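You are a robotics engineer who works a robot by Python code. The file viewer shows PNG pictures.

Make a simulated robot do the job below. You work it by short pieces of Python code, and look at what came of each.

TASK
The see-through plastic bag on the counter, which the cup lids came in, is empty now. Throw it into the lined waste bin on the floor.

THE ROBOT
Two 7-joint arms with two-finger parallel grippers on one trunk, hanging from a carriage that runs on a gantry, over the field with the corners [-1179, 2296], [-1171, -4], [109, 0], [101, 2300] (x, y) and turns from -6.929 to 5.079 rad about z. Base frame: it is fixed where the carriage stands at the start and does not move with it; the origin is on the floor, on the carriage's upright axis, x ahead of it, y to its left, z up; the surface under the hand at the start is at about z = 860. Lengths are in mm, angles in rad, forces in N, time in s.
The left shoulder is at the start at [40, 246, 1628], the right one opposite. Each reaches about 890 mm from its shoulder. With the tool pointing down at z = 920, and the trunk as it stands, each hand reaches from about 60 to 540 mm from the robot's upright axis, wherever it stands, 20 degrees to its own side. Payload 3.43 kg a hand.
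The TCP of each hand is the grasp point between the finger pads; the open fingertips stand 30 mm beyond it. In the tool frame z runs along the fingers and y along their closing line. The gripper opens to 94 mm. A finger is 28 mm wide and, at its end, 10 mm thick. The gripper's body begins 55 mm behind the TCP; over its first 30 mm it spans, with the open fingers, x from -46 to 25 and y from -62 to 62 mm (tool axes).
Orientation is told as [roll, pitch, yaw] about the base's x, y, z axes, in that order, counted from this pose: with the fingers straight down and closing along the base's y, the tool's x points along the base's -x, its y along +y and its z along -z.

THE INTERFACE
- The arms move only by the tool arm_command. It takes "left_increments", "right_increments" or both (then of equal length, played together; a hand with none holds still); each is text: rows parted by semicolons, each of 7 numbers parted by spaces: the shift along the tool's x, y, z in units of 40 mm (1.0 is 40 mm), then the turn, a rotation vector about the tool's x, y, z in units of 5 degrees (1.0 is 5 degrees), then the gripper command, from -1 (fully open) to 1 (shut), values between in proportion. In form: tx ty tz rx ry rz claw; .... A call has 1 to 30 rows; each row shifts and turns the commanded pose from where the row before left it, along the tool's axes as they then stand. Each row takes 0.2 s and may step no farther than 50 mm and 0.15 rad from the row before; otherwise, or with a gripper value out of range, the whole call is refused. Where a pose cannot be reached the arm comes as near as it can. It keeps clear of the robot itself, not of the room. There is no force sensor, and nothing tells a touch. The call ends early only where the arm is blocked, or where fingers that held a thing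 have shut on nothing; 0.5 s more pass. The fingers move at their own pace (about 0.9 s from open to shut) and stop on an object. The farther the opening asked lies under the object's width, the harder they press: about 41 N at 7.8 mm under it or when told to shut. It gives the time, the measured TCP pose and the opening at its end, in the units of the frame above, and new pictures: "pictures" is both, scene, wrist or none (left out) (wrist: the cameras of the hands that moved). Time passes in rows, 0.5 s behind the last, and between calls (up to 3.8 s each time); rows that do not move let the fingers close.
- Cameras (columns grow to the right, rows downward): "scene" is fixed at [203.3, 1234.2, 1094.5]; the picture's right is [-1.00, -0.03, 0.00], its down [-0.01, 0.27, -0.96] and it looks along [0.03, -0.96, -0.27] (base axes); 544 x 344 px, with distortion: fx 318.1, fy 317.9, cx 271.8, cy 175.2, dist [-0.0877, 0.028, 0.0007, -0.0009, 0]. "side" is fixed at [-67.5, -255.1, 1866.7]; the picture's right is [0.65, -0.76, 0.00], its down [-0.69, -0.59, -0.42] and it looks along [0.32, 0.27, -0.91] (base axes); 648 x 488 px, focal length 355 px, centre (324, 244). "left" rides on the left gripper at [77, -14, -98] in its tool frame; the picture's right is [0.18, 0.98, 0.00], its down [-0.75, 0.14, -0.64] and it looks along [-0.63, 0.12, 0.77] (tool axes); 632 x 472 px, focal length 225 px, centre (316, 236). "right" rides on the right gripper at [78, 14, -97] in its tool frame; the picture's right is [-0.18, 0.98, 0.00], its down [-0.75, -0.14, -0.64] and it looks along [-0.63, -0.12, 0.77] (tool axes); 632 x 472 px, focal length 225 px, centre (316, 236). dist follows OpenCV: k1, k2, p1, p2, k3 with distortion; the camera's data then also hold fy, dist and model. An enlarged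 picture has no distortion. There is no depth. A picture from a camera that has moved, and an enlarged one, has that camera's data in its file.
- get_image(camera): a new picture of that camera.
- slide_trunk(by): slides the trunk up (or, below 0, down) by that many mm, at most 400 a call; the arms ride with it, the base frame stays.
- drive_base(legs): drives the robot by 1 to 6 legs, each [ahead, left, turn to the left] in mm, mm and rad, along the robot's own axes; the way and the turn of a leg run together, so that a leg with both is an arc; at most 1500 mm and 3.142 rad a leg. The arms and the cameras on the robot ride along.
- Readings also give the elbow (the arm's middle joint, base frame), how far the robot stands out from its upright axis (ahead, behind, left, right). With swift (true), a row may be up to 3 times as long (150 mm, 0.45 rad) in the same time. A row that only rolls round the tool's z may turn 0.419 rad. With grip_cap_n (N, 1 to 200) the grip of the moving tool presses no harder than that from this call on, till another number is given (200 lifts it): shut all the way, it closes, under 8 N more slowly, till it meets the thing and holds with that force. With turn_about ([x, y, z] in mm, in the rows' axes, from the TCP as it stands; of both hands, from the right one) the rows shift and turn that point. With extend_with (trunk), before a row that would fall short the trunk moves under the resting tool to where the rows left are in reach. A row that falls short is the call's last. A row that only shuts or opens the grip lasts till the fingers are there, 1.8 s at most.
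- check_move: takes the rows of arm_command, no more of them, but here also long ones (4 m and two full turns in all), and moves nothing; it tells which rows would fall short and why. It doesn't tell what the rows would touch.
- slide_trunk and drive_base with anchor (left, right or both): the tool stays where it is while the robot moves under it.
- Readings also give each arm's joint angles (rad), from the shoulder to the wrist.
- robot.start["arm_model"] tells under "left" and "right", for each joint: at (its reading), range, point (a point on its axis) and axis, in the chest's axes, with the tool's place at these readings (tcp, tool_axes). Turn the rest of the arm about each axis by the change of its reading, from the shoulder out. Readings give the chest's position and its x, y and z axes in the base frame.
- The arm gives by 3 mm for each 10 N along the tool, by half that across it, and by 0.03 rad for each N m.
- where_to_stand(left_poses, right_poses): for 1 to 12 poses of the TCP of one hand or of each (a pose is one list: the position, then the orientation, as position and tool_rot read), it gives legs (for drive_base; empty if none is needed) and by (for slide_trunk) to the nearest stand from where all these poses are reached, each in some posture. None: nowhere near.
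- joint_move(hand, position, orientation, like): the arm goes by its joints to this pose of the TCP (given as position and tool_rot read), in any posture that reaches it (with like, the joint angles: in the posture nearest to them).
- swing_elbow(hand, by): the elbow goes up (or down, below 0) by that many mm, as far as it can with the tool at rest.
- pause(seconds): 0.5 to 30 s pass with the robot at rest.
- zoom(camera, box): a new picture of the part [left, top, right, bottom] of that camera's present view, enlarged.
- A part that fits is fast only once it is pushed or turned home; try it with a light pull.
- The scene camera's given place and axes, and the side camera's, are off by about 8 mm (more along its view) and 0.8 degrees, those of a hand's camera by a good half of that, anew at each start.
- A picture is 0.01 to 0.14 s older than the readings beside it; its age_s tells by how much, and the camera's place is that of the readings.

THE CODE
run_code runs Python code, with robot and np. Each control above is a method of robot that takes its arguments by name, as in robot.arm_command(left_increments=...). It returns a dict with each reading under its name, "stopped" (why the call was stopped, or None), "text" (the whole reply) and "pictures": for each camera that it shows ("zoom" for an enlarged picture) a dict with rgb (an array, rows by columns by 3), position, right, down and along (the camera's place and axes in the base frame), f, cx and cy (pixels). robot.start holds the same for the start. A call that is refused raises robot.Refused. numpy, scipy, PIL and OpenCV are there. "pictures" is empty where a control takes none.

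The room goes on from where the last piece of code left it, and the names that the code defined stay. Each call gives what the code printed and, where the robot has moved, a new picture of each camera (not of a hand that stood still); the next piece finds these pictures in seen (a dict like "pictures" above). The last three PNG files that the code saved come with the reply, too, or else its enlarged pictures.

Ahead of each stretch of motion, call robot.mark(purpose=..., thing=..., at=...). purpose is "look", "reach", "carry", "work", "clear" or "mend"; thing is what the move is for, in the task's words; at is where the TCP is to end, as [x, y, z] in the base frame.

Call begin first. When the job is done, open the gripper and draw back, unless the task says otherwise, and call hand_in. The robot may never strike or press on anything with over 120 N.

Request:
begin()

```text
The code runs in /workdir/runs/start0.
clock: 0.0
left_position: [545.6, 316.6, 1088.9]
left_tool_rot: [0.002, 0.0, 0.0]
left_grip_width: 94.2
left_joint angles: [0.365, 0.045, 0.124, 1.164, 0.049, -1.532, -0.182]
left_elbow: [190.3, 263.6, 1320.8]
right_position: [527.4, -200.8, 1166.1]
right_tool_rot: [0.001, 0.0, 0.0]
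right_grip_width: 93.9
right_joint angles: [0.3, -0.024, -0.098, 1.475, 0.024, -1.775, 0.077]
right_elbow: [170.2, -234.1, 1314.1]
trunk travel left (down, up): [-781.0, 0.0]
robot x, y, heading: [-2.6, -3.6, 0.002]
stands out: [591.0, 94.0, 379.0, 305.0]
chest position: [-0.3, -0.1, 1627.8]
chest axes: [[1.0, 0.0, 0.0], [0.0, 1.0, 0.0], [0.0, 0.0, 1.0]]
at 0 s; pictures: scene, right, left, side
```

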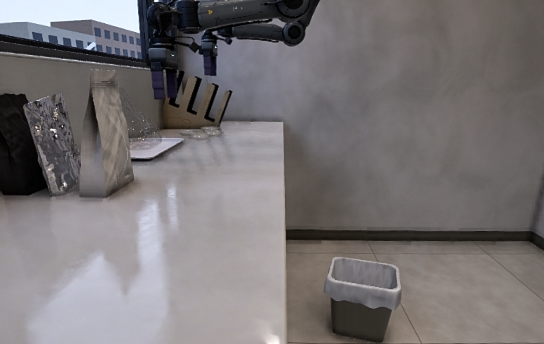

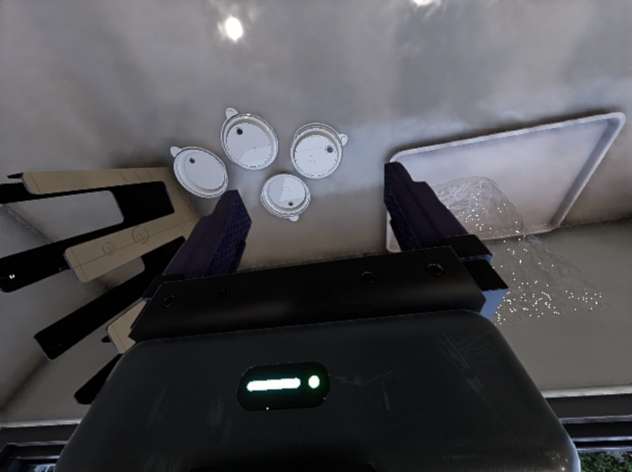

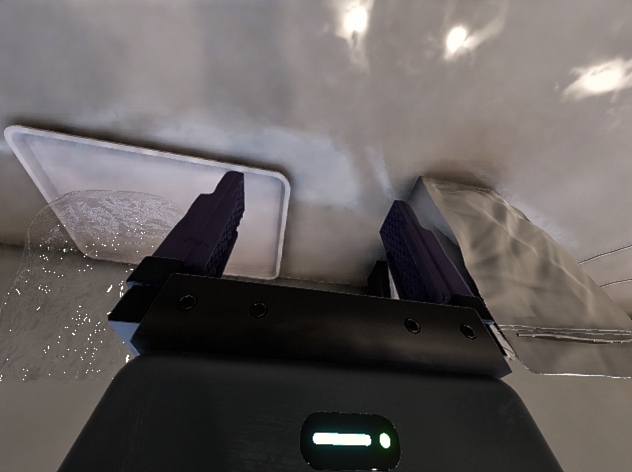

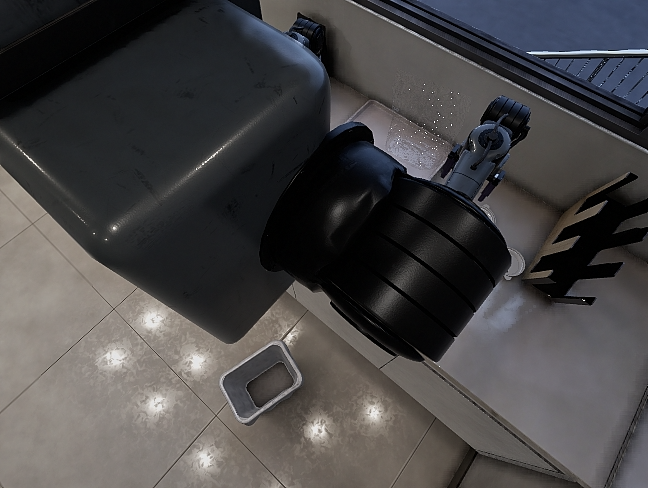

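```python
from PIL import Image
import cv2
print(robot.start.keys())
for k,v in robot.start['pictures'].items():
    print(k,{a:(b if a!='rgb' else b.shape) for a,b in v.items()})
print(robot.start['arm_model'])
S0=robot.start['pictures']
z1=robot.zoom(camera='scene',box=[80,60,230,180])
z2=robot.zoom(camera='side',box=[340,50,500,190])
z3=robot.zoom(camera='left',box=[0,110,320,400])
for z in (z1,z2,z3): print(z['text'], {a:(b if a!='rgb' else b.shape) for a,b in z['pictures']['zoom'].items()})
```

```text
dict_keys(['stopped', 'text', 'clock', 'left_position', 'left_tool_rot', 'left_grip_width', 'left_joint angles', 'left_elbow', 'right_position', 'right_tool_rot', 'right_grip_width', 'right_joint angles', 'right_elbow', 'trunk travel left (down, up)', 'robot x, y, heading', 'stands out', 'chest position', 'chest axes', 'pictures', 'arm_model'])
scene {'position': array([ 203.3, 1234.2, 1094.5]), 'right': array([-0.9996, -0.0287,  0.    ]), 'down': array([-0.0077,  0.2688, -0.9632]), 'along': array([ 0.0277, -0.9628, -0.2689]), 'f': 318.1, 'cx': 271.8, 'cy': 175.2, 'fy': 317.9, 'dist': array([-0.0877,  0.028 ,  0.0007, -0.0009,  0.    ]), 'model': 'radial', 'age_s': 0.078, 'rgb': (344, 544, 3)}
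right {'position': array([ 449.5, -186. , 1263.6]), 'right': array([0.1839, 0.9829, 0.    ]), 'down': array([ 0.7536, -0.1411,  0.6421]), 'along': array([ 0.6311, -0.1181, -0.7667]), 'f': 225.0, 'cx': 316.0, 'cy': 236.0, 'age_s': 0.026, 'rgb': (472, 632, 3)}
left {'position': array([ 469.2,  303. , 1185.7]), 'right': array([-1.849e-01,  9.828e-01,  7.000e-04]), 'down': array([0.7536, 0.1413, 0.642 ]), 'along': array([ 0.6309,  0.1193, -0.7667]), 'f': 225.0, 'cx': 316.0, 'cy': 236.0, 'age_s': 0.024, 'rgb': (472, 632, 3)}
side {'position': array([ -67.5, -255.1, 1866.7]), 'right': array([ 0.6481, -0.7615,  0.    ]), 'down': array([-0.6926, -0.5894, -0.4158]), 'along': array([ 0.3166,  0.2695, -0.9095]), 'f': 354.6, 'cx': 324.0, 'cy': 244.0, 'age_s': 0.072, 'rgb': (488, 648, 3)}
{'left': {'at': [0.36408, 0.04573, 0.12479, 1.16483, 0.048, -1.53153, -0.18082], 'range': [[-1.15192, 2.96706], [-0.40143, 2.56563], [-2.56563, 2.56563], [0.03491, 2.51327], [-1.46608, 1.46608], [-2.00713, 2.00713], [-3.00197, 3.00197]], 'point': [[40.0, 173.2, 0.0], [40.0, 246.2, 0.0], [76.2, 250.8, -94.9], [189.5, 265.6, -305.0], [468.6, 302.8, -347.4], [545.4, 316.8, -350.4], [545.4, 316.8, -405.4]], 'axis': [[0.0, -1.0, 0.0], [0.9344, 0.0, 0.3561], [-0.3557, -0.0457, 0.9335], [0.1325, -0.9912, 0.0019], [0.0386, 0.0071, 0.9992], [0.1799, -0.9837, 0.0], [0.0, 0.0, 1.0]], 'slides': [False, False, False, False, False, False, False], 'tcp': [545.4, 316.8, -540.4], 'tool_axes': [[-1.0, -0.0001, 0.0], [-0.0001, 1.0, 0.0], [0.0, 0.0, -1.0]]}, 'right': {'at': [0.2995, -0.02496, -0.09774, 1.47411, 0.02513, -1.77448, 0.0761], 'range': [[-1.15192, 2.96706], [-0.40143, 2.56563], [-2.56563, 2.56563], [0.03491, 2.51327], [-1.46608, 1.46608], [-2.00713, 2.00713], [-3.00197, 3.00197]], 'point': [[40.0, -173.2, 0.0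], [40.0, -246.2, 0.0], [70.0, -243.6, -97.1], [169.6, -234.7, -314.3], [451.7, -206.0, -287.7], [528.0, -200.2, -271.9], [528.0, -200.2, -326.9]], 'axis': [[0.0, -1.0, 0.0], [-0.9555, 0.0, -0.295], [0.2949, 0.0249, -0.9552], [0.1006, -0.9949, 0.0051], [0.2017, 0.0154, -0.9793], [0.0761, -0.9971, 0.0], [0.0001, 0.0, -1.0]], 'slides': [False, False, False, False, False, False, False], 'tcp': [528.0, -200.2, -461.9], 'tool_axes': [[-1.0, 0.0, -0.0001], [0.0, 1.0, 0.0], [0.0001, 0.0, -1.0]]}}
2.77 times; it has an f, cx and cy of its own {'position': array([ 203.3, 1234.2, 1094.5]), 'right': array([-0.9996, -0.0287,  0.    ]), 'down': array([-0.0077,  0.2688, -0.9632]), 'along': array([ 0.0277, -0.9628, -0.2689]), 'f': 881.0, 'cx': 605.8, 'cy': 332.1, 'age_s': 0.078, 'rgb': (346, 544, 3)}
3.49 times; it has an f, cx and cy of its own {'position': array([ -67.5, -255.1, 1866.7]), 'right': array([ 0.6481, -0.7615,  0.    ]), 'down': array([-0.6926, -0.5894, -0.4158]), 'along': array([ 0.3166,  0.2695, -0.9095]), 'f': 1236.0, 'cx': -10.6, 'cy': 676.2, 'age_s': 0.072, 'rgb': (488, 648, 3)}
1.63 times; it has an f, cx and cy of its own {'position': array([ 469.2,  303. , 1185.7]), 'right': array([-1.849e-01,  9.828e-01,  7.000e-04]), 'down': array([0.7536, 0.1413, 0.642 ]), 'along': array([ 0.6309,  0.1193, -0.7667]), 'f': 366.2, 'cx': 514.3, 'cy': 205.1, 'age_s': 0.024, 'rgb': (472, 632, 3)}
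at 0 s; pictures: 002_zoom.png, 003_zoom.png, 004_zoom.png
```

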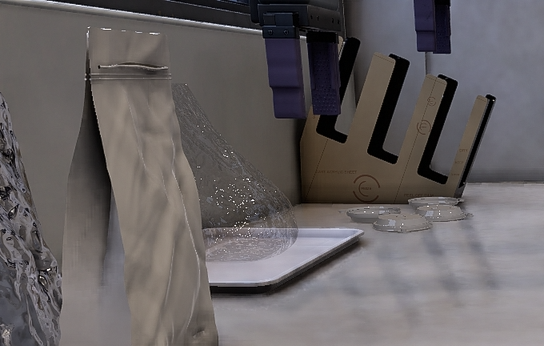

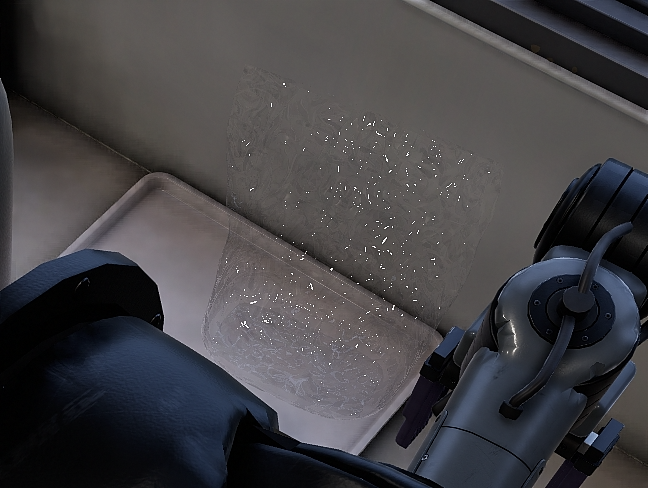

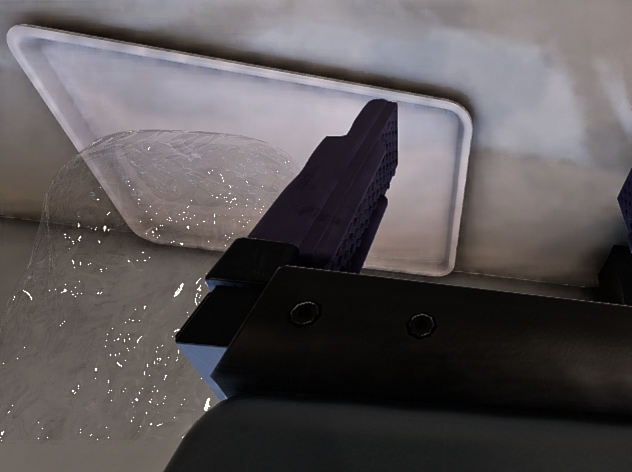

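```python
def enh(p,name,lo=1,hi=99,scale=1.5):
    a=p['rgb'].astype(np.float32)
    g=a.mean(2)
    l,h=np.percentile(g,lo),np.percentile(g,hi)
    b=np.clip((a-l)/(h-l),0,1)*255
    b=cv2.resize(b.astype(np.uint8),None,fx=scale,fy=scale,interpolation=cv2.INTER_CUBIC)
    Image.fromarray(b).save(name)
Zs=robot.zoom(camera='scene',box=[100,80,190,170])['pictures']['zoom']
Zr=robot.zoom(camera='right',box=[400,140,632,340])['pictures']['zoom']
Zd=z2['pictures']['zoom']; Zl=z3['pictures']['zoom']
enh(Zs,'a.png',scale=2); enh(Zr,'b.png',scale=2); enh(Zd,'c.png',lo=20,hi=97,scale=2)
```

```text
at 0 s; pictures: a.png, b.png, c.png
```

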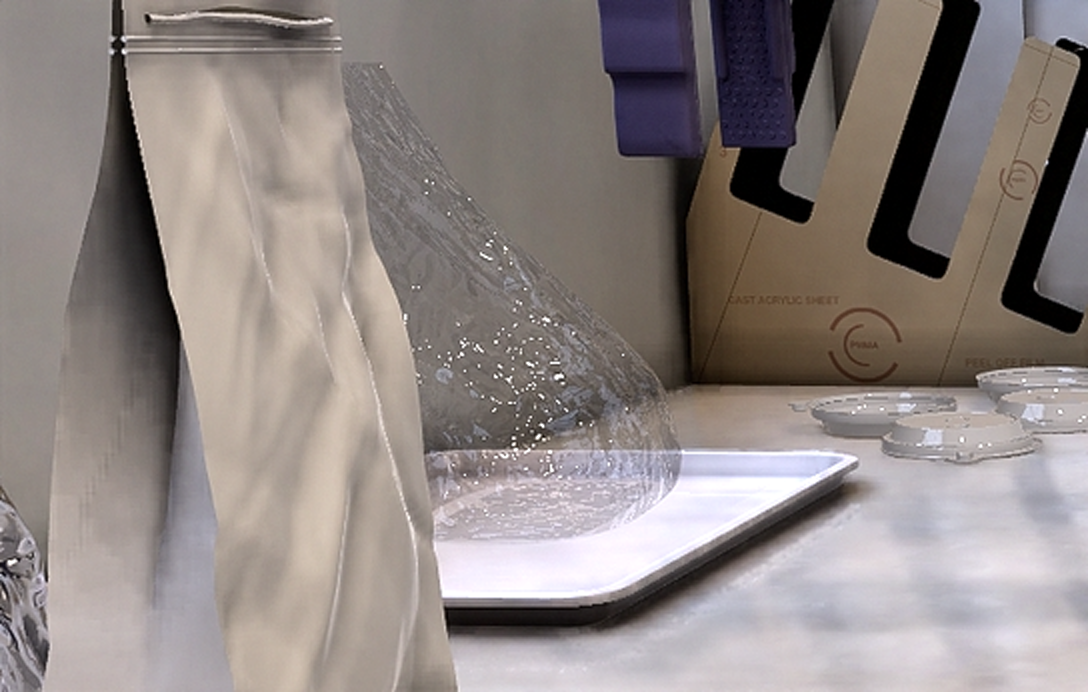

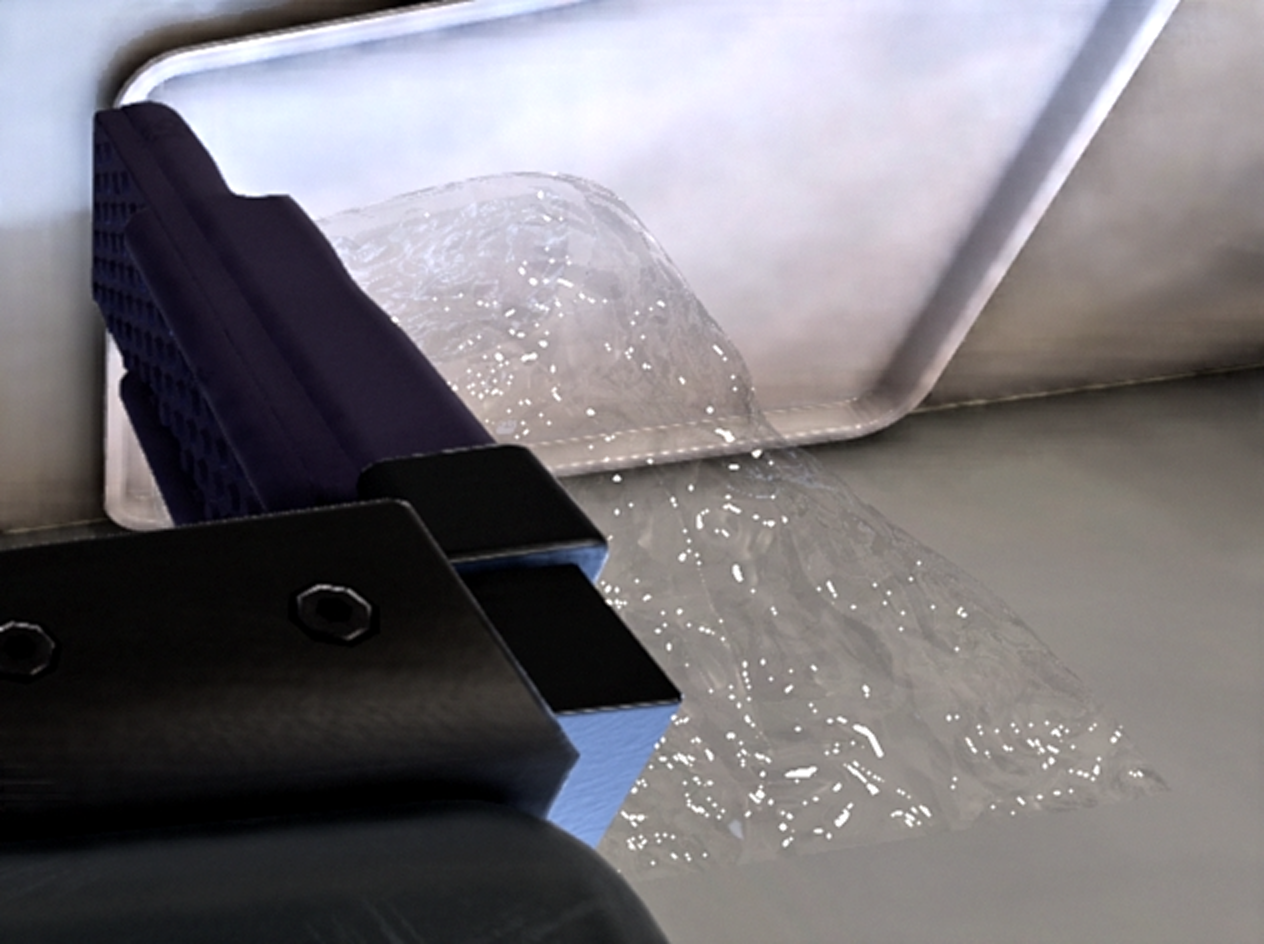

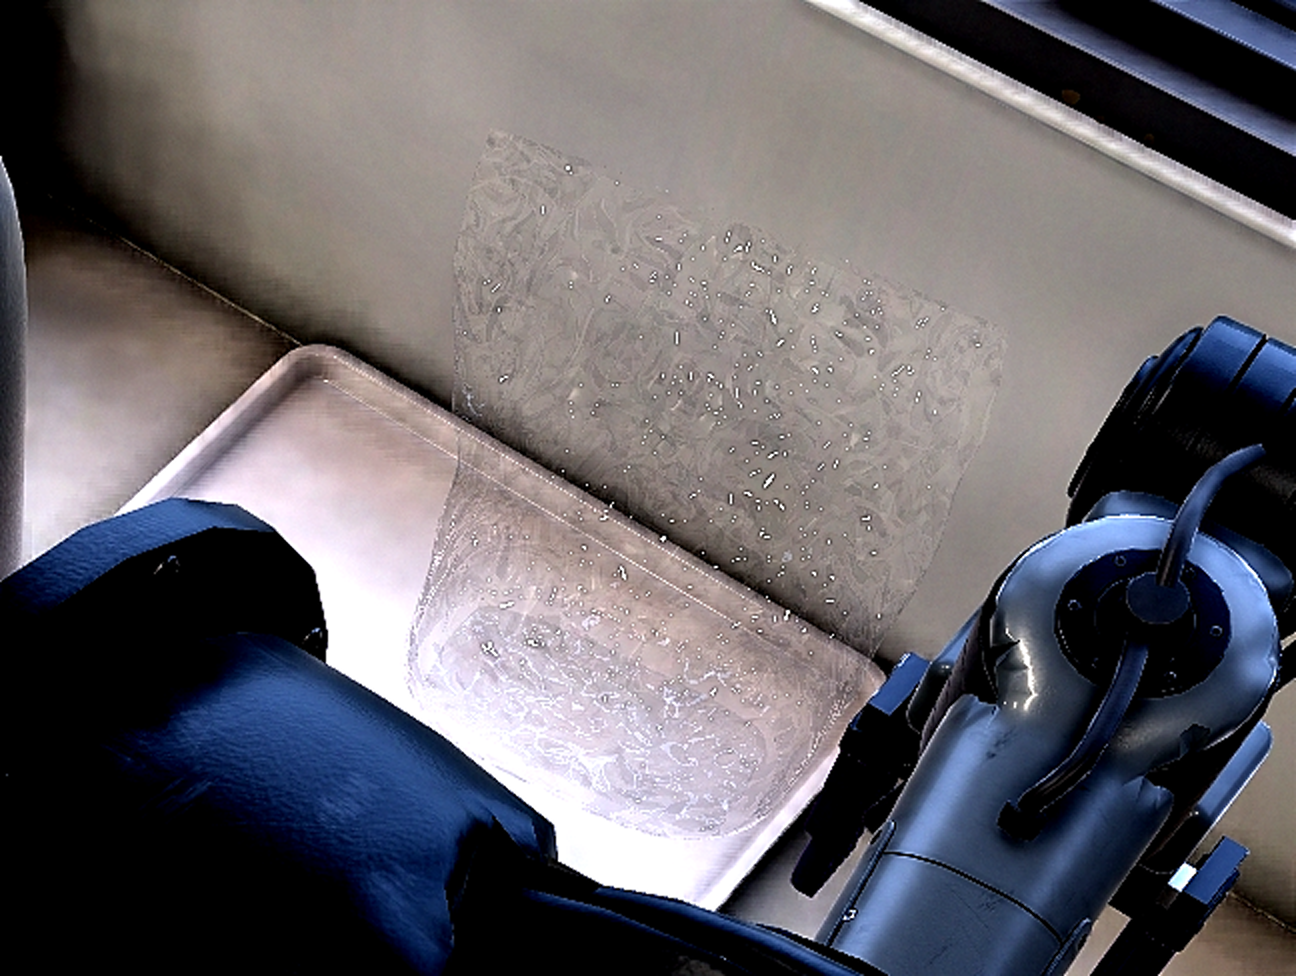

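```python
def ray(p,u,v):
    if 'dist' in p and p.get('dist') is not None:
        K=np.array([[p['f'],0,p['cx']],[0,p.get('fy',p['f']),p['cy']],[0,0,1]])
        x,y=cv2.undistortPoints(np.array([[[u,v]]],float),K,np.array(p['dist']))[0,0]
    else:
        x,y=(u-p['cx'])/p['f'],(v-p['cy'])/p['f']
    d=np.array(p['along'])+x*np.array(p['right'])+y*np.array(p['down'])
    return np.array(p['position'],float),d/np.linalg.norm(d)
def tri(*rs):
    A=np.zeros((3,3));b=np.zeros(3)
    for o,d in rs:
        M=np.eye(3)-np.outer(d,d);A+=M;b+=M@o
    x=np.linalg.solve(A,b)
    return x.round(1),[round(float(np.linalg.norm(np.cross(x-o,d))),1) for o,d in rs]
def onz(r,z,ax=2):
    o,d=r;return (o+d*(z-o[ax])/d[ax]).round(1)
def proj(p,X):
    d=np.array(X,float)-p['position']
    z=d@p['along'];return np.array([p['cx']+p['f']*(d@p['right'])/z,p['cy']+p['f']*(d@p['down'])/z])
print('top +y',tri(ray(Zd,246,65.5),ray(Zr,584,395)))
print('top -y',tri(ray(Zd,501.5,162.5),ray(Zs,191.5,31.5)))
# tray corners
print('tray near -y',tri(ray(Zl,10,27),ray(Zr,62,38),ray(Zs,428,229)))
print('tray near +y',tri(ray(Zl,468,108),ray(S0['right'],624,114),ray(Zs,298,300)))
print('tray far +y',tri(ray(Zl,450,275),ray(Zr,448,214),ray(Zd,158,172)))
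for u,v in [(0,218),(560,285)]: print('wall foot',onz(ray(Zl,u,v),860))
for u,v in [(630,184),(460,206)]: print('wall foot',onz(ray(Zr,u,v),860))
for u,v in [(60,119),(145,170)]: print('wall foot',onz(ray(Zd,u,v),860))
print('bottom')
for u,v in [(205,340),(260,390),(350,418),(410,370)]: print(onz(ray(Zd,u,v),880))
for u,v in [(100,143),(150,130),(250,140),(290,160)]: print(onz(ray(Zl,u,v),880))
for u,v in [(160,110),(270,86),(320,110)]: print(onz(ray(Zr,u,v),880))
Bs=robot.zoom(camera='scene',box=[300,240,430,344])['pictures']['zoom']
Bd=robot.zoom(camera='side',box=[200,325,320,435])['pictures']['zoom']
enh(Bs,'a.png',scale=2);enh(Bd,'b.png',scale=2);enh(Zl,'c.png',lo=25,scale=2)
```

```text
top +y (array([ 829.3,  199.8, 1071.1]), [0.2, 0.2])
top -y (array([ 837.6,  -49.2, 1100. ]), [2.3, 2.3])
tray near -y (array([614.9, -81.9, 877. ]), [9.6, 3.9, 8.4])
tray near +y (array([616.2, 280.6, 875.7]), [9.0, 8.4, 7.0])
tray far +y (array([864.7, 291.2, 865.3]), [3.9, 3.8, 3.7])
wall foot [ 870.1 -246.   860. ]
wall foot [870.6 444.8 860. ]
wall foot [858.1 440.6 860. ]
wall foot [857.7 298.2 860. ]
wall foot [860.8 430.5 860. ]
wall foot [861.1 310.1 860. ]
bottom
[698.2 112.9 880. ]
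[683.4  35.2 880. ]
[712.6 -50.6 880. ]
[799.6 -63.8 880. ]
[717.7 -51.6 880. ]
[693.7   1.3 880. ]
[687.9  89.6 880. ]
[704.5 122.3 880. ]
[686.3  -8.6 880. ]
[680.6  71.9 880. ]
[709.8 116.6 880. ]
at 0 s; pictures: a.png, b.png, c.png
```

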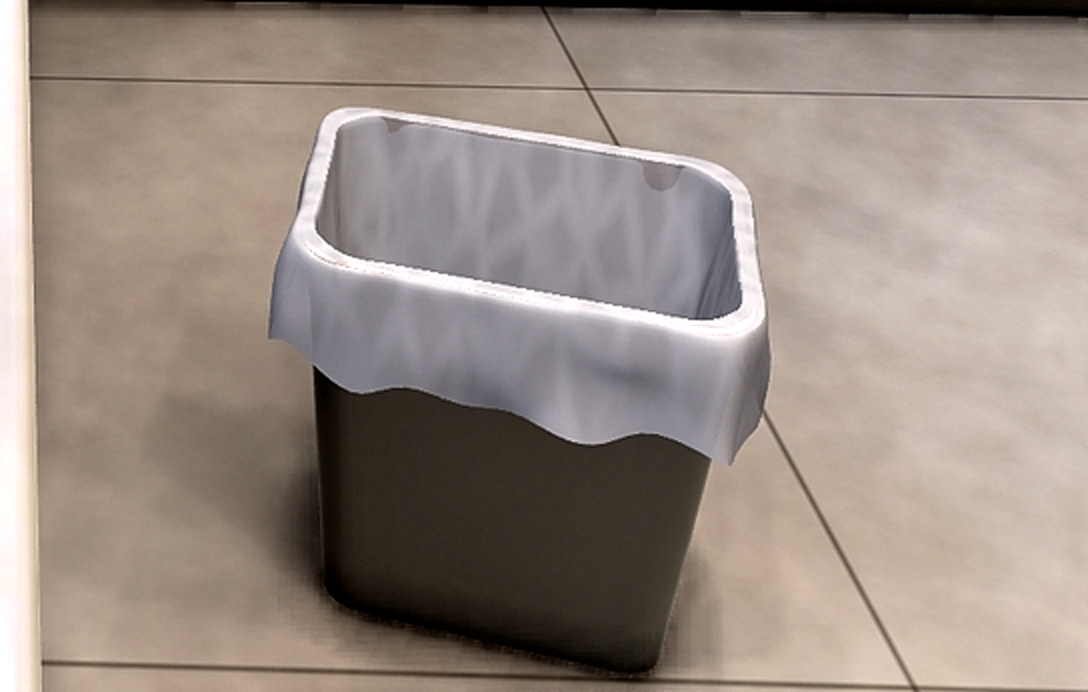

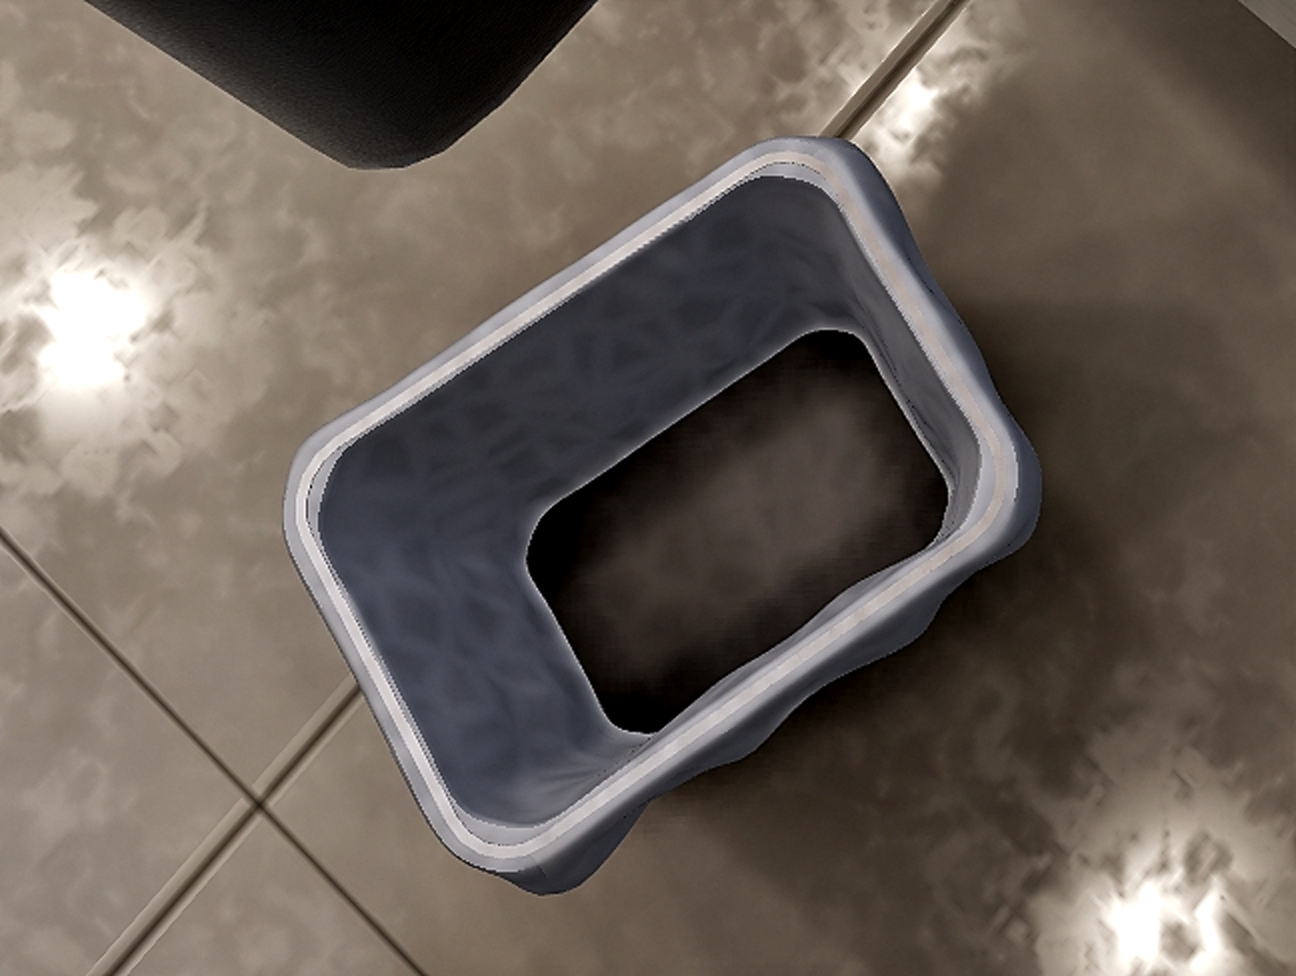

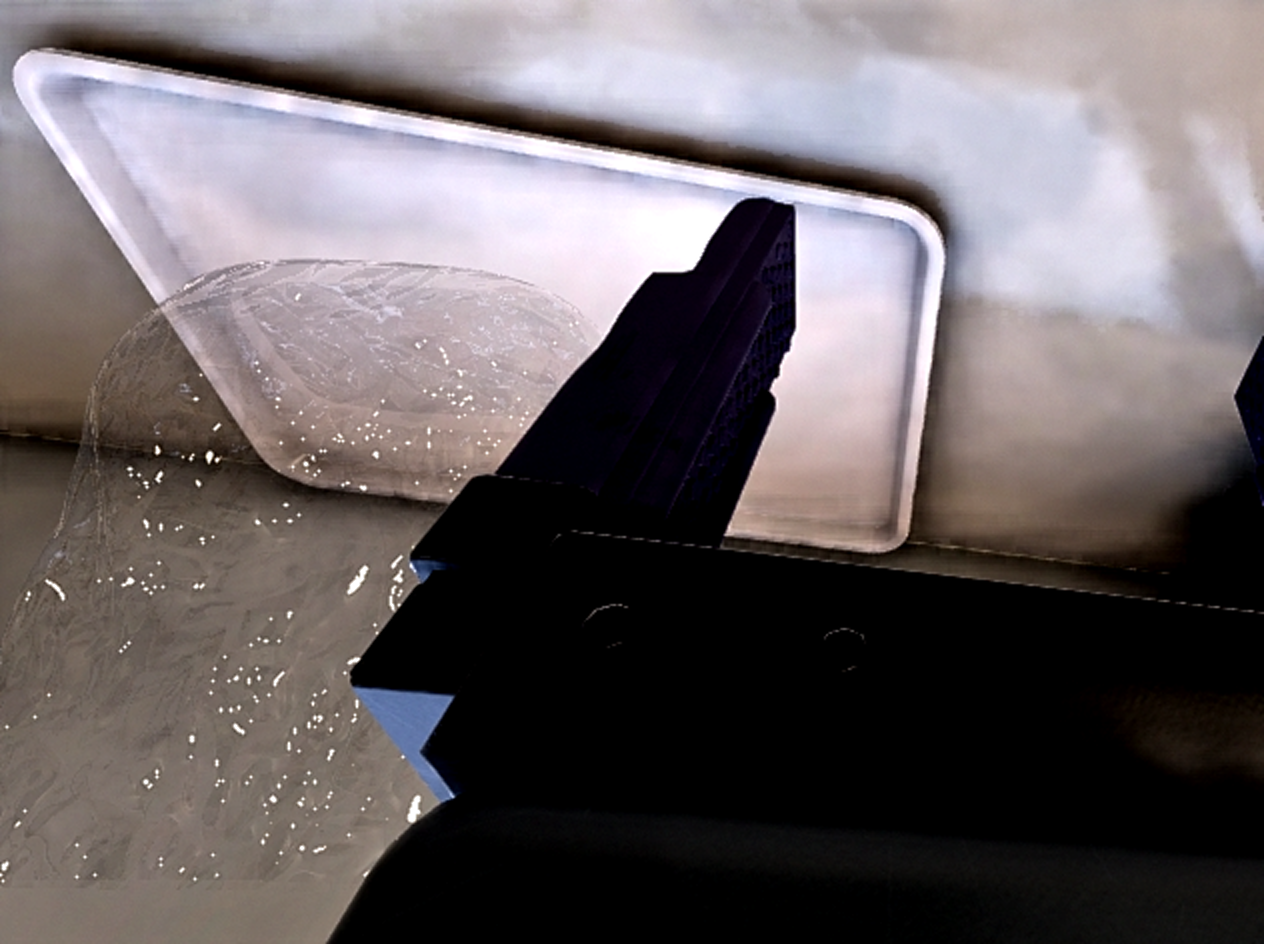

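```python
# bin corners: scene (rim) vs side
pairs={'+x+y':((312,248),(805,160)),'+x-y':((338,116),(1003,490)),'-x-y':((730,175),(490,852)),'-x+y':((745,320),(303,485))}
for k,(a,b) in pairs.items(): print(k,tri(ray(Bs,a[0]/2,a[1]/2),ray(Bd,b[0]/2,b[1]/2)))
for u,v in [(330,600),(650,672)]: print('foot',onz(ray(Bs,u/2,v/2),0))
for u,v in [(530,535),(840,330),(950,510),(635,733)]: print('floor',onz(ray(Bd,u/2,v/2),5))
# top edge planes
def plane(p,a,b):
    o,d1=ray(p,*a);_,d2=ray(p,*b);n=np.cross(d1,d2);n/=np.linalg.norm(n);return n,n@o
def hit(r,pl):
    o,d=r;n,c=pl;return (o+d*(c-n@o)/(n@d)).round(1)
pl=plane(Zl,(5,443),(160,440))
pr=plane(Zr,(315,440),(584,395))
for a in [(246,65.5),(370,113),(501.5,162.5)]:
    print(hit(ray(Zd,*a),pl),hit(ray(Zd,*a),pr))
print(hit(ray(Zr,584,395),pl))
# counter edge
for u,v in [(283,123),(285,230),(287,340)]: print('edge',onz(ray(S0['scene'],u,v),860))
for u,v in [(295,280),(425,362),(595,487)]: print('edge',onz(ray(S0['side'],u,v),860))
# sill
for u,v in [(410,0),(648,120)]: print('sill',onz(ray(Zd,u,v),862,0))
for u,v in [(0,54),(140,68)]: print('sill',onz(ray(S0['scene'],u,v),862,0))
Q1=robot.zoom(camera='scene',box=[0,0,240,200])['pictures']['zoom']
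Q2=robot.zoom(camera='side',box=[330,0,648,240])['pictures']['zoom']
Q3=robot.zoom(camera='left',box=[0,280,140,400])['pictures']['zoom']
enh(Q1,'a.png',scale=2);enh(Q2,'b.png',scale=2);enh(Q3,'c.png',lo=25,scale=2)
```

```text
+x+y (array([-11.3,  55.7, 308.7]), [2.4, 2.4])
+x-y (array([ -58.6, -117.1,  308.2]), [0.8, 0.8])
-x-y (array([-322.1,  -42.9,  308.4]), [5.5, 5.5])
-x+y (array([-270.5,  131.9,  312.3]), [4.8, 4.8])
foot [-45.7  32.3   0. ]
foot [-258.    92.5    0. ]
floor [-241.8   92.3    5. ]
floor [-52.7  36.2   5. ]
floor [-82.5 -75.    5. ]
floor [-274.7  -21.6    5. ]
[ 814.4  192.5 1084.1] [ 828.4  199.5 1071.7]
[ 832.8   73.5 1087.4] [ 850.1   79.8 1072.4]
[ 852.7  -45.4 1090.1] [ 874.   -40.5 1072.2]
[ 760.7  130.  1106. ]
edge [ 189.8 -909.3  860. ]
edge [195.1 740.  860. ]
edge [195.6 986.9 860. ]
edge [136.9  32.6 860. ]
edge [ 192.6 -393.   860. ]
edge [ 216.8 -858.9  860. ]
sill [ 862.    82.6 1174.7]
sill [ 862. -132. 1177.]
sill [ 862.   498.8 1180.1]
sill [ 862.  -279.1 1187.2]
at 0 s; pictures: a.png, b.png, c.png
```

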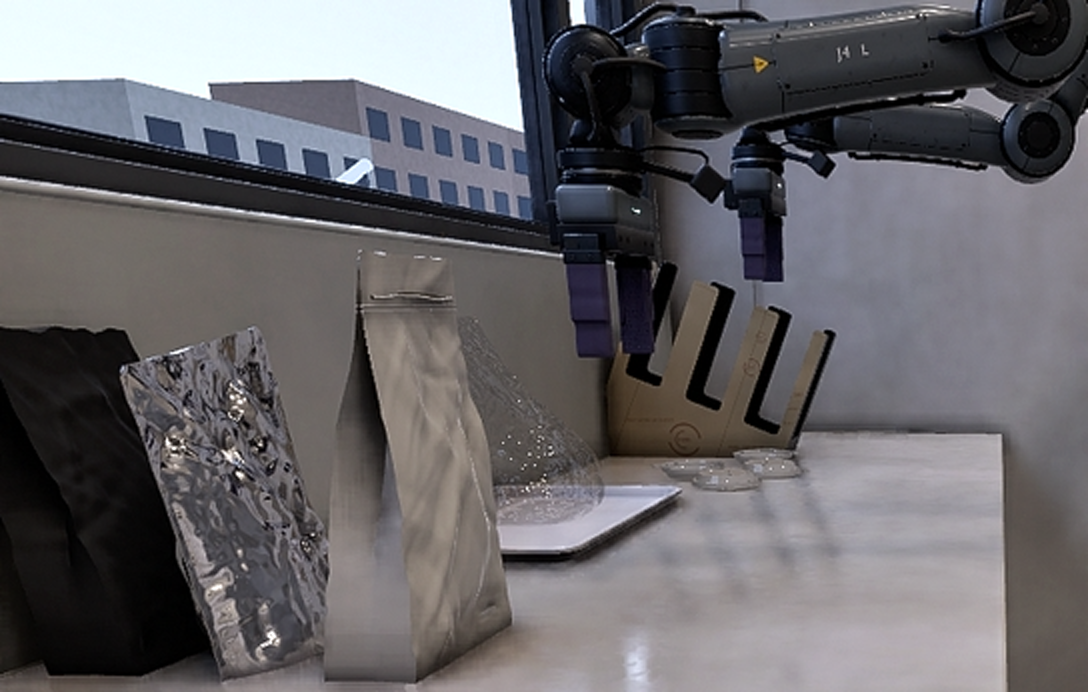

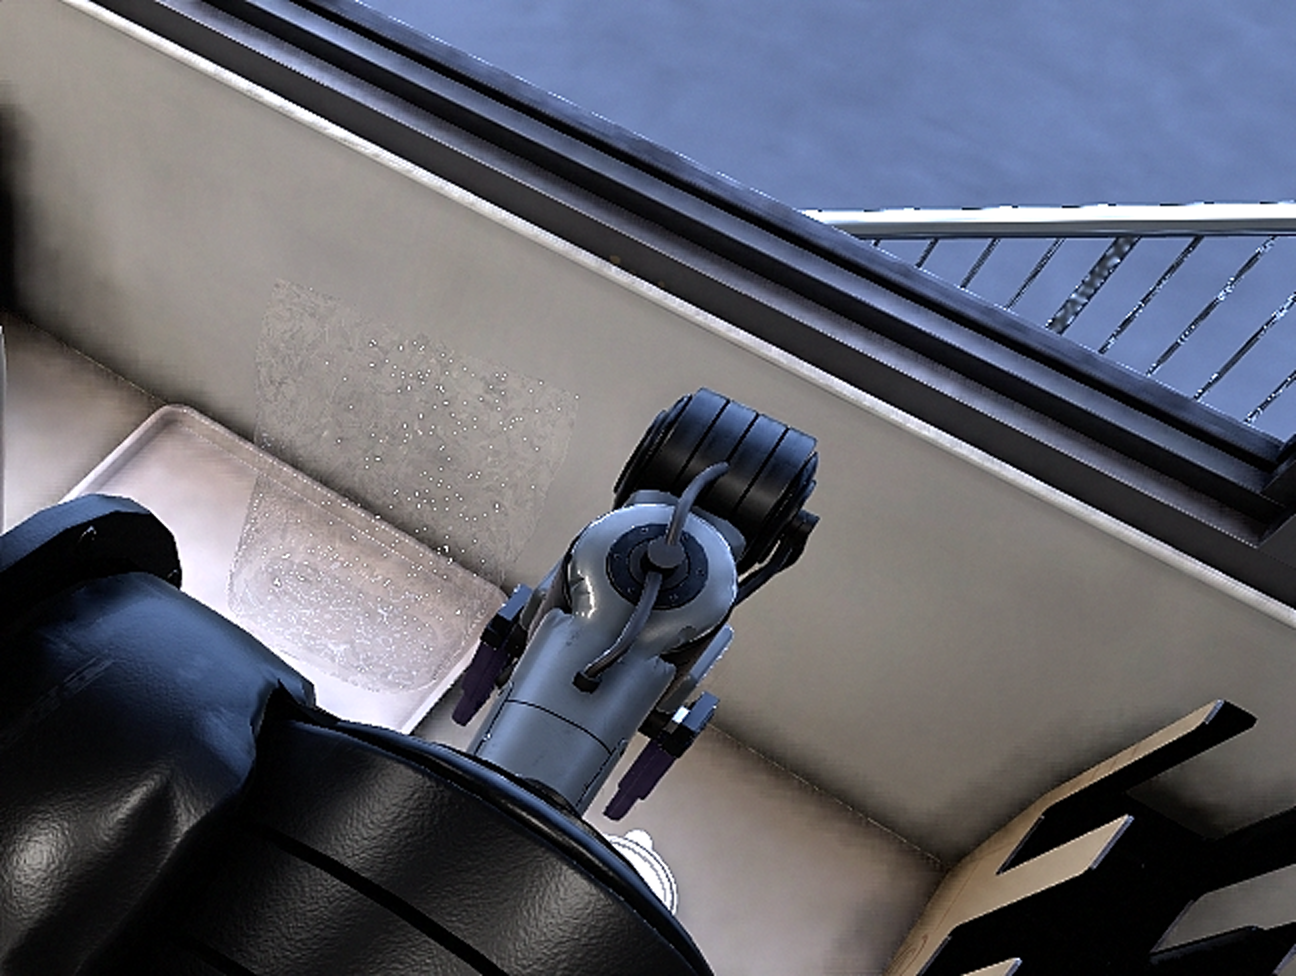

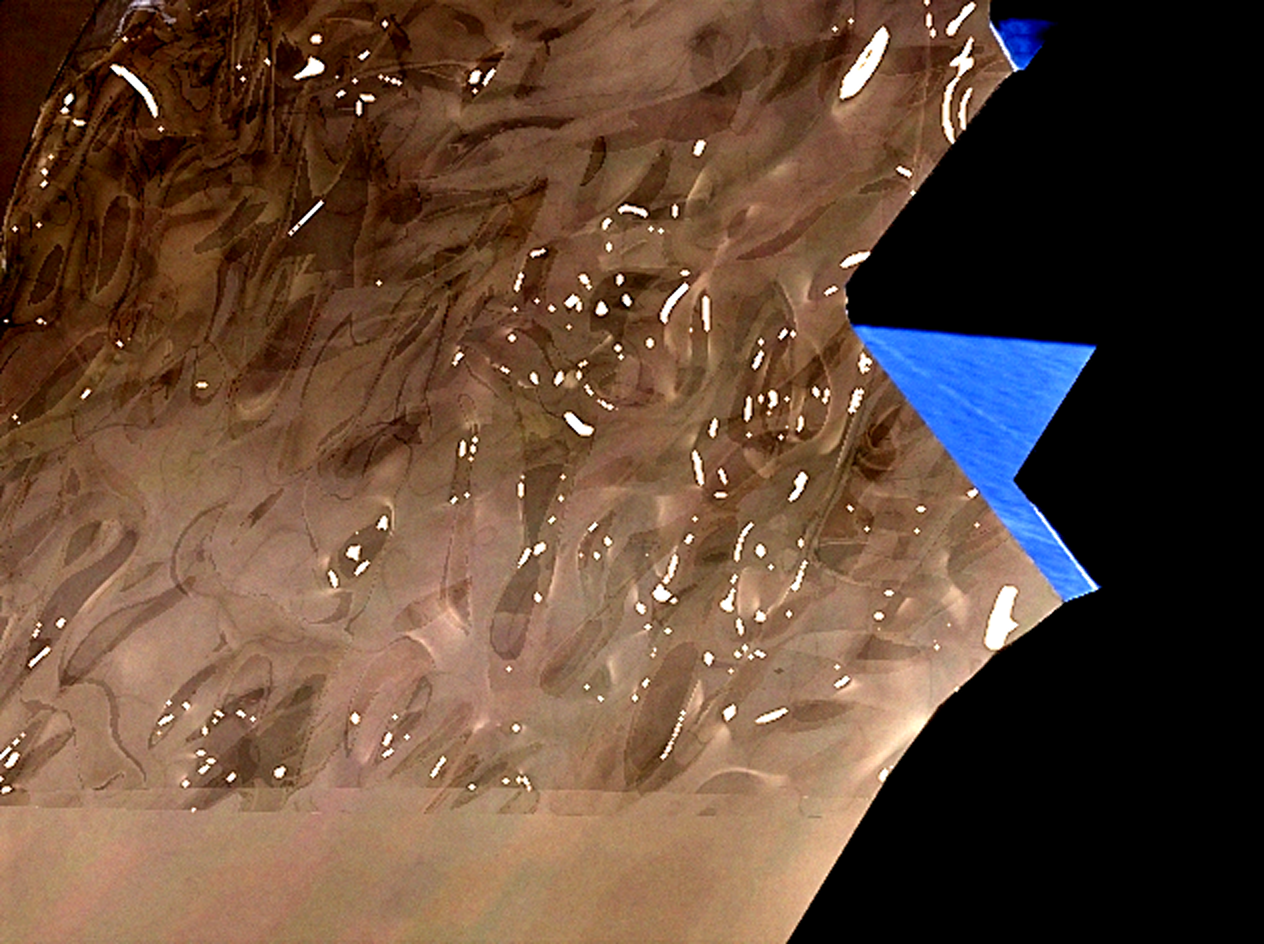

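```python
from scipy.spatial.transform import Rotation as Rot, Slerp
R0=np.diag([-1.,1,-1])
def Rof(rpy): return Rot.from_euler('xyz',rpy).as_matrix()@R0
def rpy(R): return Rot.from_matrix(R@R0).as_euler('xyz')
def rows(p0,Ra,poses,grips):
    out=[];p=np.array(p0,float);R=Ra
    for (q,Q),g in zip(poses,grips):
        t=R.T@(np.array(q)-p)/40; w=np.degrees(Rot.from_matrix(R.T@Q).as_rotvec())/5
        out.append(' '.join('%.4f'%x for x in [*t,*w,g]));p=np.array(q);R=Q
    return '; '.join(out)
def prof(n,a=0.25):
    t=(np.arange(n)+.5)/n; v=np.minimum(1,np.minimum(t,1-t)/a); s=np.cumsum(v); return s/s[-1]
def bez(P,s):
    P=[np.array(x,float) for x in P]
    while len(P)>1: P=[(1-s)*a+s*b for a,b in zip(P,P[1:])]
    return P[0]
def path(P,Ra,Rb,n):
    sl=Slerp([0,1],Rot.from_matrix([Ra,Rb]))
    return [(bez(P,s),sl(min(s,1)).as_matrix()) for s in prof(n)]
Rg=Rof([np.radians(12),0,np.radians(-82)]);print(Rg.round(2))
for u,v in [(80,196),(104,197),(134,180)]: print('kraft',onz(ray(S0['scene'],u,v),860))
print('kraft',onz(ray(S0['left'],420,177),860))
for u,v in [(200,172),(249,140),(316,150),(286,195),(170,168)]: print('lid/rack',onz(ray(S0['right'],u,v),870))
print(robot.where_to_stand(left_poses=[[780,200,1135,*rpy(Rg)],[795,85,1050,*rpy(Rg)],[740,85,1130,*rpy(Rg)]])['text'])
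print(robot.where_to_stand(left_poses=[[-165,7,620,0,0,-0.286],[-165,7,280,0,0,-0.286]])['text'])
# bag front silhouette on plane y
for u,v in [(383,63),(450,175),(520,245),(600,315),(660,390),(682,460),(640,520),(540,540)]:
    print([onz(ray(Zs,u/2,v/2),y,1) for y in (-40,20)])
```

```text
[[-0.14  0.97  0.21]
 [ 0.99  0.14  0.03]
 [-0.    0.21 -0.98]]
kraft [658.5 582.4 860. ]
kraft [598.2 586.7 860. ]
kraft [589.6 451.7 860. ]
kraft [590.4 489.9 860. ]
lid/rack [ 583.  -428.4  870. ]
lid/rack [ 545.9 -318.6  870. ]
lid/rack [ 582.9 -211.   870. ]
lid/rack [ 658.5 -285.5  870. ]
lid/rack [ 565.9 -478.2  870. ]
legs: [[106.0, 0.4, 0.0], [0.0, 0.0, -0.524]]
by: -200.0
legs: [[-78.3, -0.3, 0.0]]
by: -600.0
[array([ 831.4,  -40. , 1098.3]), array([ 801.8,   20. , 1098.1])]
[array([ 802.7,  -40. , 1040.9]), array([ 774.4,   20. , 1043.4])]
[array([ 769.1,  -40. , 1004.4]), array([ 742.5,   20. , 1008.6])]
[array([729.6, -40. , 967.3]), array([704.8,  20. , 973.3])]
[array([700.8, -40. , 927. ]), array([677.4,  20. , 934.9])]
[array([692.3, -40. , 888.7]), array([669.3,  20. , 898.4])]
[array([718.9, -40. , 855.3]), array([694.7,  20. , 866.5])]
[array([776.1, -40. , 843.7]), array([749.2,  20. , 855.5])]
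at 0 s; pictures: scene, side
```

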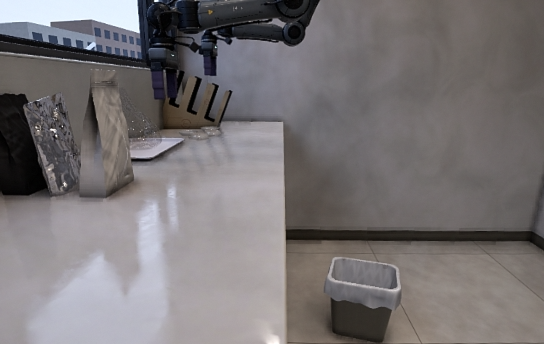

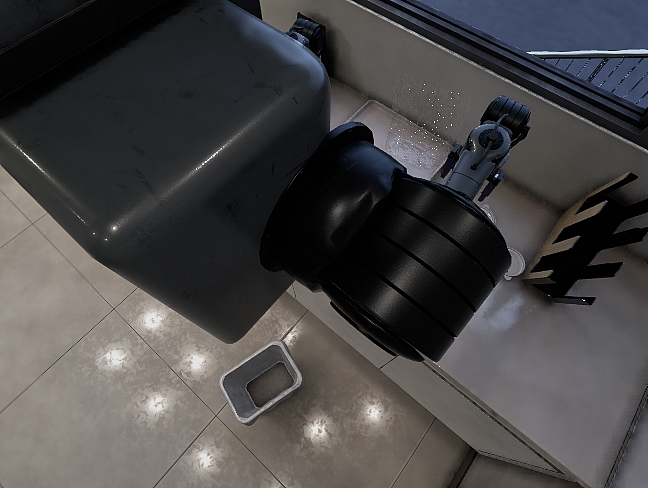

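```python
from scipy.optimize import least_squares
AM=robot.start['arm_model']['left']
def fk(q):
    R=np.eye(3);t=np.zeros(3);pts=[]
    for i in range(7):
        a=np.array(AM['axis'][i]);p=np.array(AM['point'][i])
        pts.append(R@p+t)
        Ri=Rot.from_rotvec(a*(q[i]-AM['at'][i])).as_matrix()
        t=R@(p-Ri@p)+t;R=R@Ri
    return R@np.array(AM['tcp'])+t,R@np.array(AM['tool_axes']).T,pts
rng=np.array(AM['range'])
def ik(P,Rw,st,q0=None):
    x,y,h,dz=st;Rz=Rot.from_euler('z',h).as_matrix();c=np.array([x,y,1628+dz])
    p=Rz.T@(np.array(P)-c);R=Rz.T@Rw
    q0=np.array(AM['at'] if q0 is None else q0)
    def f(q):
        a,B,_=fk(q);return np.r_[a-p,300*Rot.from_matrix(B.T@R).as_rotvec(),1.0*(q-q0)]
    s=least_squares(f,q0,bounds=(rng[:,0]+.02,rng[:,1]-.02))
    return s.x.round(2),round(float(np.linalg.norm(s.fun[:6])),1),(Rz@fk(s.x)[2][3]+c).round(0)
for st in [(100,0,0,-150),(100,0,0,-200),(100,0,-.2,-120),(100,0,-.2,-160),(100,0,-.25,-160),(100,0,-.3,-160)]:
    Rz=Rot.from_euler('z',st[2]).as_matrix()
    print(st,'right hand',(Rz@[527,-200,1166]+[st[0],st[1],st[3]]).round(0),'left',(Rz@[545,316,1089]+[st[0],st[1],st[3]]).round(0))
    for P in ([780,200,1135],[797,85,1050],[740,85,1130]): print('   ',ik(P,Rg,st))
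Rb=Rof([0,0,-0.286])
for st in [(-560,0,-.25,-650),(-600,0,-.25,-650),(-520,0,-.25,-620),(-560,0,-.4,-620)]:
    print(st)
    for P in ([-165,7,620],[-165,7,280]): print('   ',ik(P,Rb,st))
```

```text
(100, 0, 0, -150) right hand [ 627. -200. 1016.] left [645. 316. 939.]
    (array([ 0.76, -0.02, -0.01,  1.09, -0.52, -1.65, -0.9 ]), 0.0, array([ 396.,  239., 1254.]))
    (array([ 0.9 , -0.13, -0.31,  0.61, -0.28, -1.3 , -0.85]), 0.0, array([ 421.,  193., 1294.]))
    (array([ 0.68, -0.14, -0.19,  1.2 , -0.46, -1.71, -0.75]), 0.0, array([ 373.,  195., 1236.]))
(100, 0, 0, -200) right hand [ 627. -200.  966.] left [645. 316. 889.]
    (array([ 0.8 , -0.06,  0.04,  1.16, -0.51, -1.78, -0.94]), 0.0, array([ 404.,  229., 1215.]))
    (array([ 0.89, -0.12, -0.26,  0.77, -0.36, -1.46, -0.8 ]), 0.0, array([ 419.,  197., 1240.]))
    (array([ 0.71, -0.18, -0.14,  1.27, -0.45, -1.83, -0.79]), 0.0, array([ 381.,  183., 1197.]))
(100, 0, -0.2, -120) right hand [ 577. -301. 1046.] left [697. 201. 969.]
    (array([ 0.57,  0.08,  0.2 ,  1.32, -0.53, -1.7 , -0.93]), 0.0, array([ 398.,  226., 1240.]))
    (array([ 0.68,  0.07, -0.16,  0.93, -0.38, -1.39, -0.75]), 0.0, array([ 423.,  204., 1264.]))
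    (array([ 0.5 , -0.01, -0.03,  1.41, -0.44, -1.73, -0.77]), 0.0, array([ 374.,  191., 1226.]))
(100, 0, -0.2, -160) right hand [ 577. -301. 1006.] left [697. 201. 929.]
    (array([ 0.6 ,  0.05,  0.23,  1.38, -0.5 , -1.8 , -0.98]), 0.0, array([ 405.,  216., 1207.]))
    (array([ 0.67,  0.05, -0.11,  1.04, -0.42, -1.51, -0.75]), 0.0, array([ 422.,  200., 1223.]))
    (array([ 0.54, -0.04, -0.  ,  1.47, -0.42, -1.83, -0.81]), 0.0, array([ 381.,  180., 1193.]))
(100, 0, -0.25, -160) right hand [ 561. -324. 1006.] left [706. 171. 929.]
    (array([ 0.56,  0.07,  0.29,  1.44, -0.48, -1.82, -1.01]), 0.0, array([ 407.,  209., 1199.]))
    (array([ 0.63,  0.08, -0.05,  1.11, -0.43, -1.54, -0.75]), 0.0, array([ 422.,  198., 1212.]))
    (array([ 0.5 , -0.02,  0.05,  1.53, -0.41, -1.85, -0.83]), 0.0, array([ 382.,  177., 1186.]))
(100, 0, -0.3, -160) right hand [ 544. -347. 1006.] left [714. 141. 929.]
    (array([ 0.53,  0.09,  0.35,  1.5 , -0.47, -1.84, -1.04]), 0.0, array([ 409.,  203., 1192.]))
    (array([ 0.58,  0.1 ,  0.01,  1.18, -0.44, -1.56, -0.75]), 0.0, array([ 422.,  195., 1203.]))
    (array([ 0.47, -0.  ,  0.1 ,  1.58, -0.39, -1.87, -0.85]), 0.0, array([ 384.,  173., 1179.]))
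(-560, 0, -0.25, -650)
    (array([-0.02,  0.01, -0.39,  2.1 ,  0.  , -1.99,  0.36]), 35.4, array([-442.,  215.,  639.]))
    (array([ 0.03, -0.13, -0.28,  1.09,  0.29, -1.14, -0.01]), 0.0, array([-436.,  167.,  644.]))
(-600, 0, -0.25, -650)
    (array([ 0.07, -0.03, -0.33,  1.99,  0.  , -1.99,  0.3 ]), 32.9, array([-452.,  197.,  643.]))
    (array([ 0.14, -0.15, -0.22,  0.96,  0.25, -1.12, -0.02]), 0.0, array([-439.,  155.,  652.]))
(-520, 0, -0.25, -620)
    (array([-0.1 ,  0.05, -0.46,  2.14,  0.  , -1.99,  0.43]), 16.2, array([-426.,  234.,  668.]))
    (array([-0.03, -0.15, -0.29,  1.04,  0.31, -1.04, -0.02]), 0.0, array([-416.,  165.,  674.]))
(-560, 0, -0.4, -620)
    (array([-0.13,  0.03, -0.26,  2.16,  0.  , -1.99,  0.38]), 16.1, array([-438.,  220.,  668.]))
    (array([-0.02, -0.13, -0.11,  1.07,  0.27, -1.05, -0.01]), 0.0, array([-423.,  158.,  672.]))
at 0 s; pictures: none, as the robot has not moved
```

```python
pre=np.array([772,200,1138.])
robot.mark(purpose='reach',thing='see-through plastic bag',at=pre.tolist())
r=robot.drive_base(legs=[[100,16,-0.2]]);print(r['text'])
assert not r['stopped']
r=robot.slide_trunk(by=-130,anchor='left');print(r['text'])
assert not r['stopped']
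p=np.array(r['left_position']);R=Rof(r['left_tool_rot'])
ps=path([p,[p[0]+20,p[1],1135],pre],R,Rg,12)
txt=rows(p,R,ps,[-1]*12)
c=robot.check_move(left_increments=txt);print(c['text'])
```

```text
clock: 1.4
left_position: [699.7, 206.6, 1086.8]
left_tool_rot: [0.0, 0.0, -0.206]
left_grip_width: 94.2
left_joint angles: [0.365, 0.045, 0.124, 1.164, 0.049, -1.532, -0.182]
left_elbow: [340.0, 226.5, 1322.1]
right_position: [579.1, -297.3, 1166.9]
right_tool_rot: [-0.001, 0.002, -0.204]
right_grip_width: 93.9
right_joint angles: [0.298, -0.024, -0.098, 1.475, 0.024, -1.775, 0.077]
right_elbow: [221.0, -256.9, 1314.6]
trunk travel left (down, up): [-781.0, 0.0]
robot x, y, heading: [101.7, 6.1, -0.202]
stands out: [592.0, 94.0, 379.0, 305.0]
chest position: [100.0, 4.8, 1628.6]
chest axes: [[0.9794, -0.2022, 0.0001], [0.2022, 0.9794, -0.0001], [-0.0001, 0.0001, 1.0]]
clock: 3.1
left_position: [699.9, 206.5, 1086.9]
left_tool_rot: [0.0, 0.0, -0.206]
left_grip_width: 94.2
left_joint angles: [0.356, 0.051, 0.126, 1.368, 0.019, -1.73, -0.154]
left_elbow: [338.2, 230.7, 1252.6]
left hand out of reach, approached as far as the arm can: row 1
right_position: [578.7, -298.4, 1095.2]
right_tool_rot: [-0.001, 0.002, -0.204]
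right_grip_width: 93.9
right_joint angles: [0.298, -0.026, -0.096, 1.473, 0.021, -1.773, 0.079]
right_elbow: [222.2, -257.0, 1245.3]
trunk travel left (down, up): [-710.0, 71.0]
robot x, y, heading: [102.1, 6.1, -0.202]
stands out: [591.0, 94.0, 379.0, 305.0]
chest position: [102.6, 5.8, 1558.4]
chest axes: [[0.9793, -0.2026, 0.0], [0.2026, 0.9793, 0.0], [0.0, 0.0, 1.0]]
every row is in reach
at 3 s; pictures: scene, right, left, side
```

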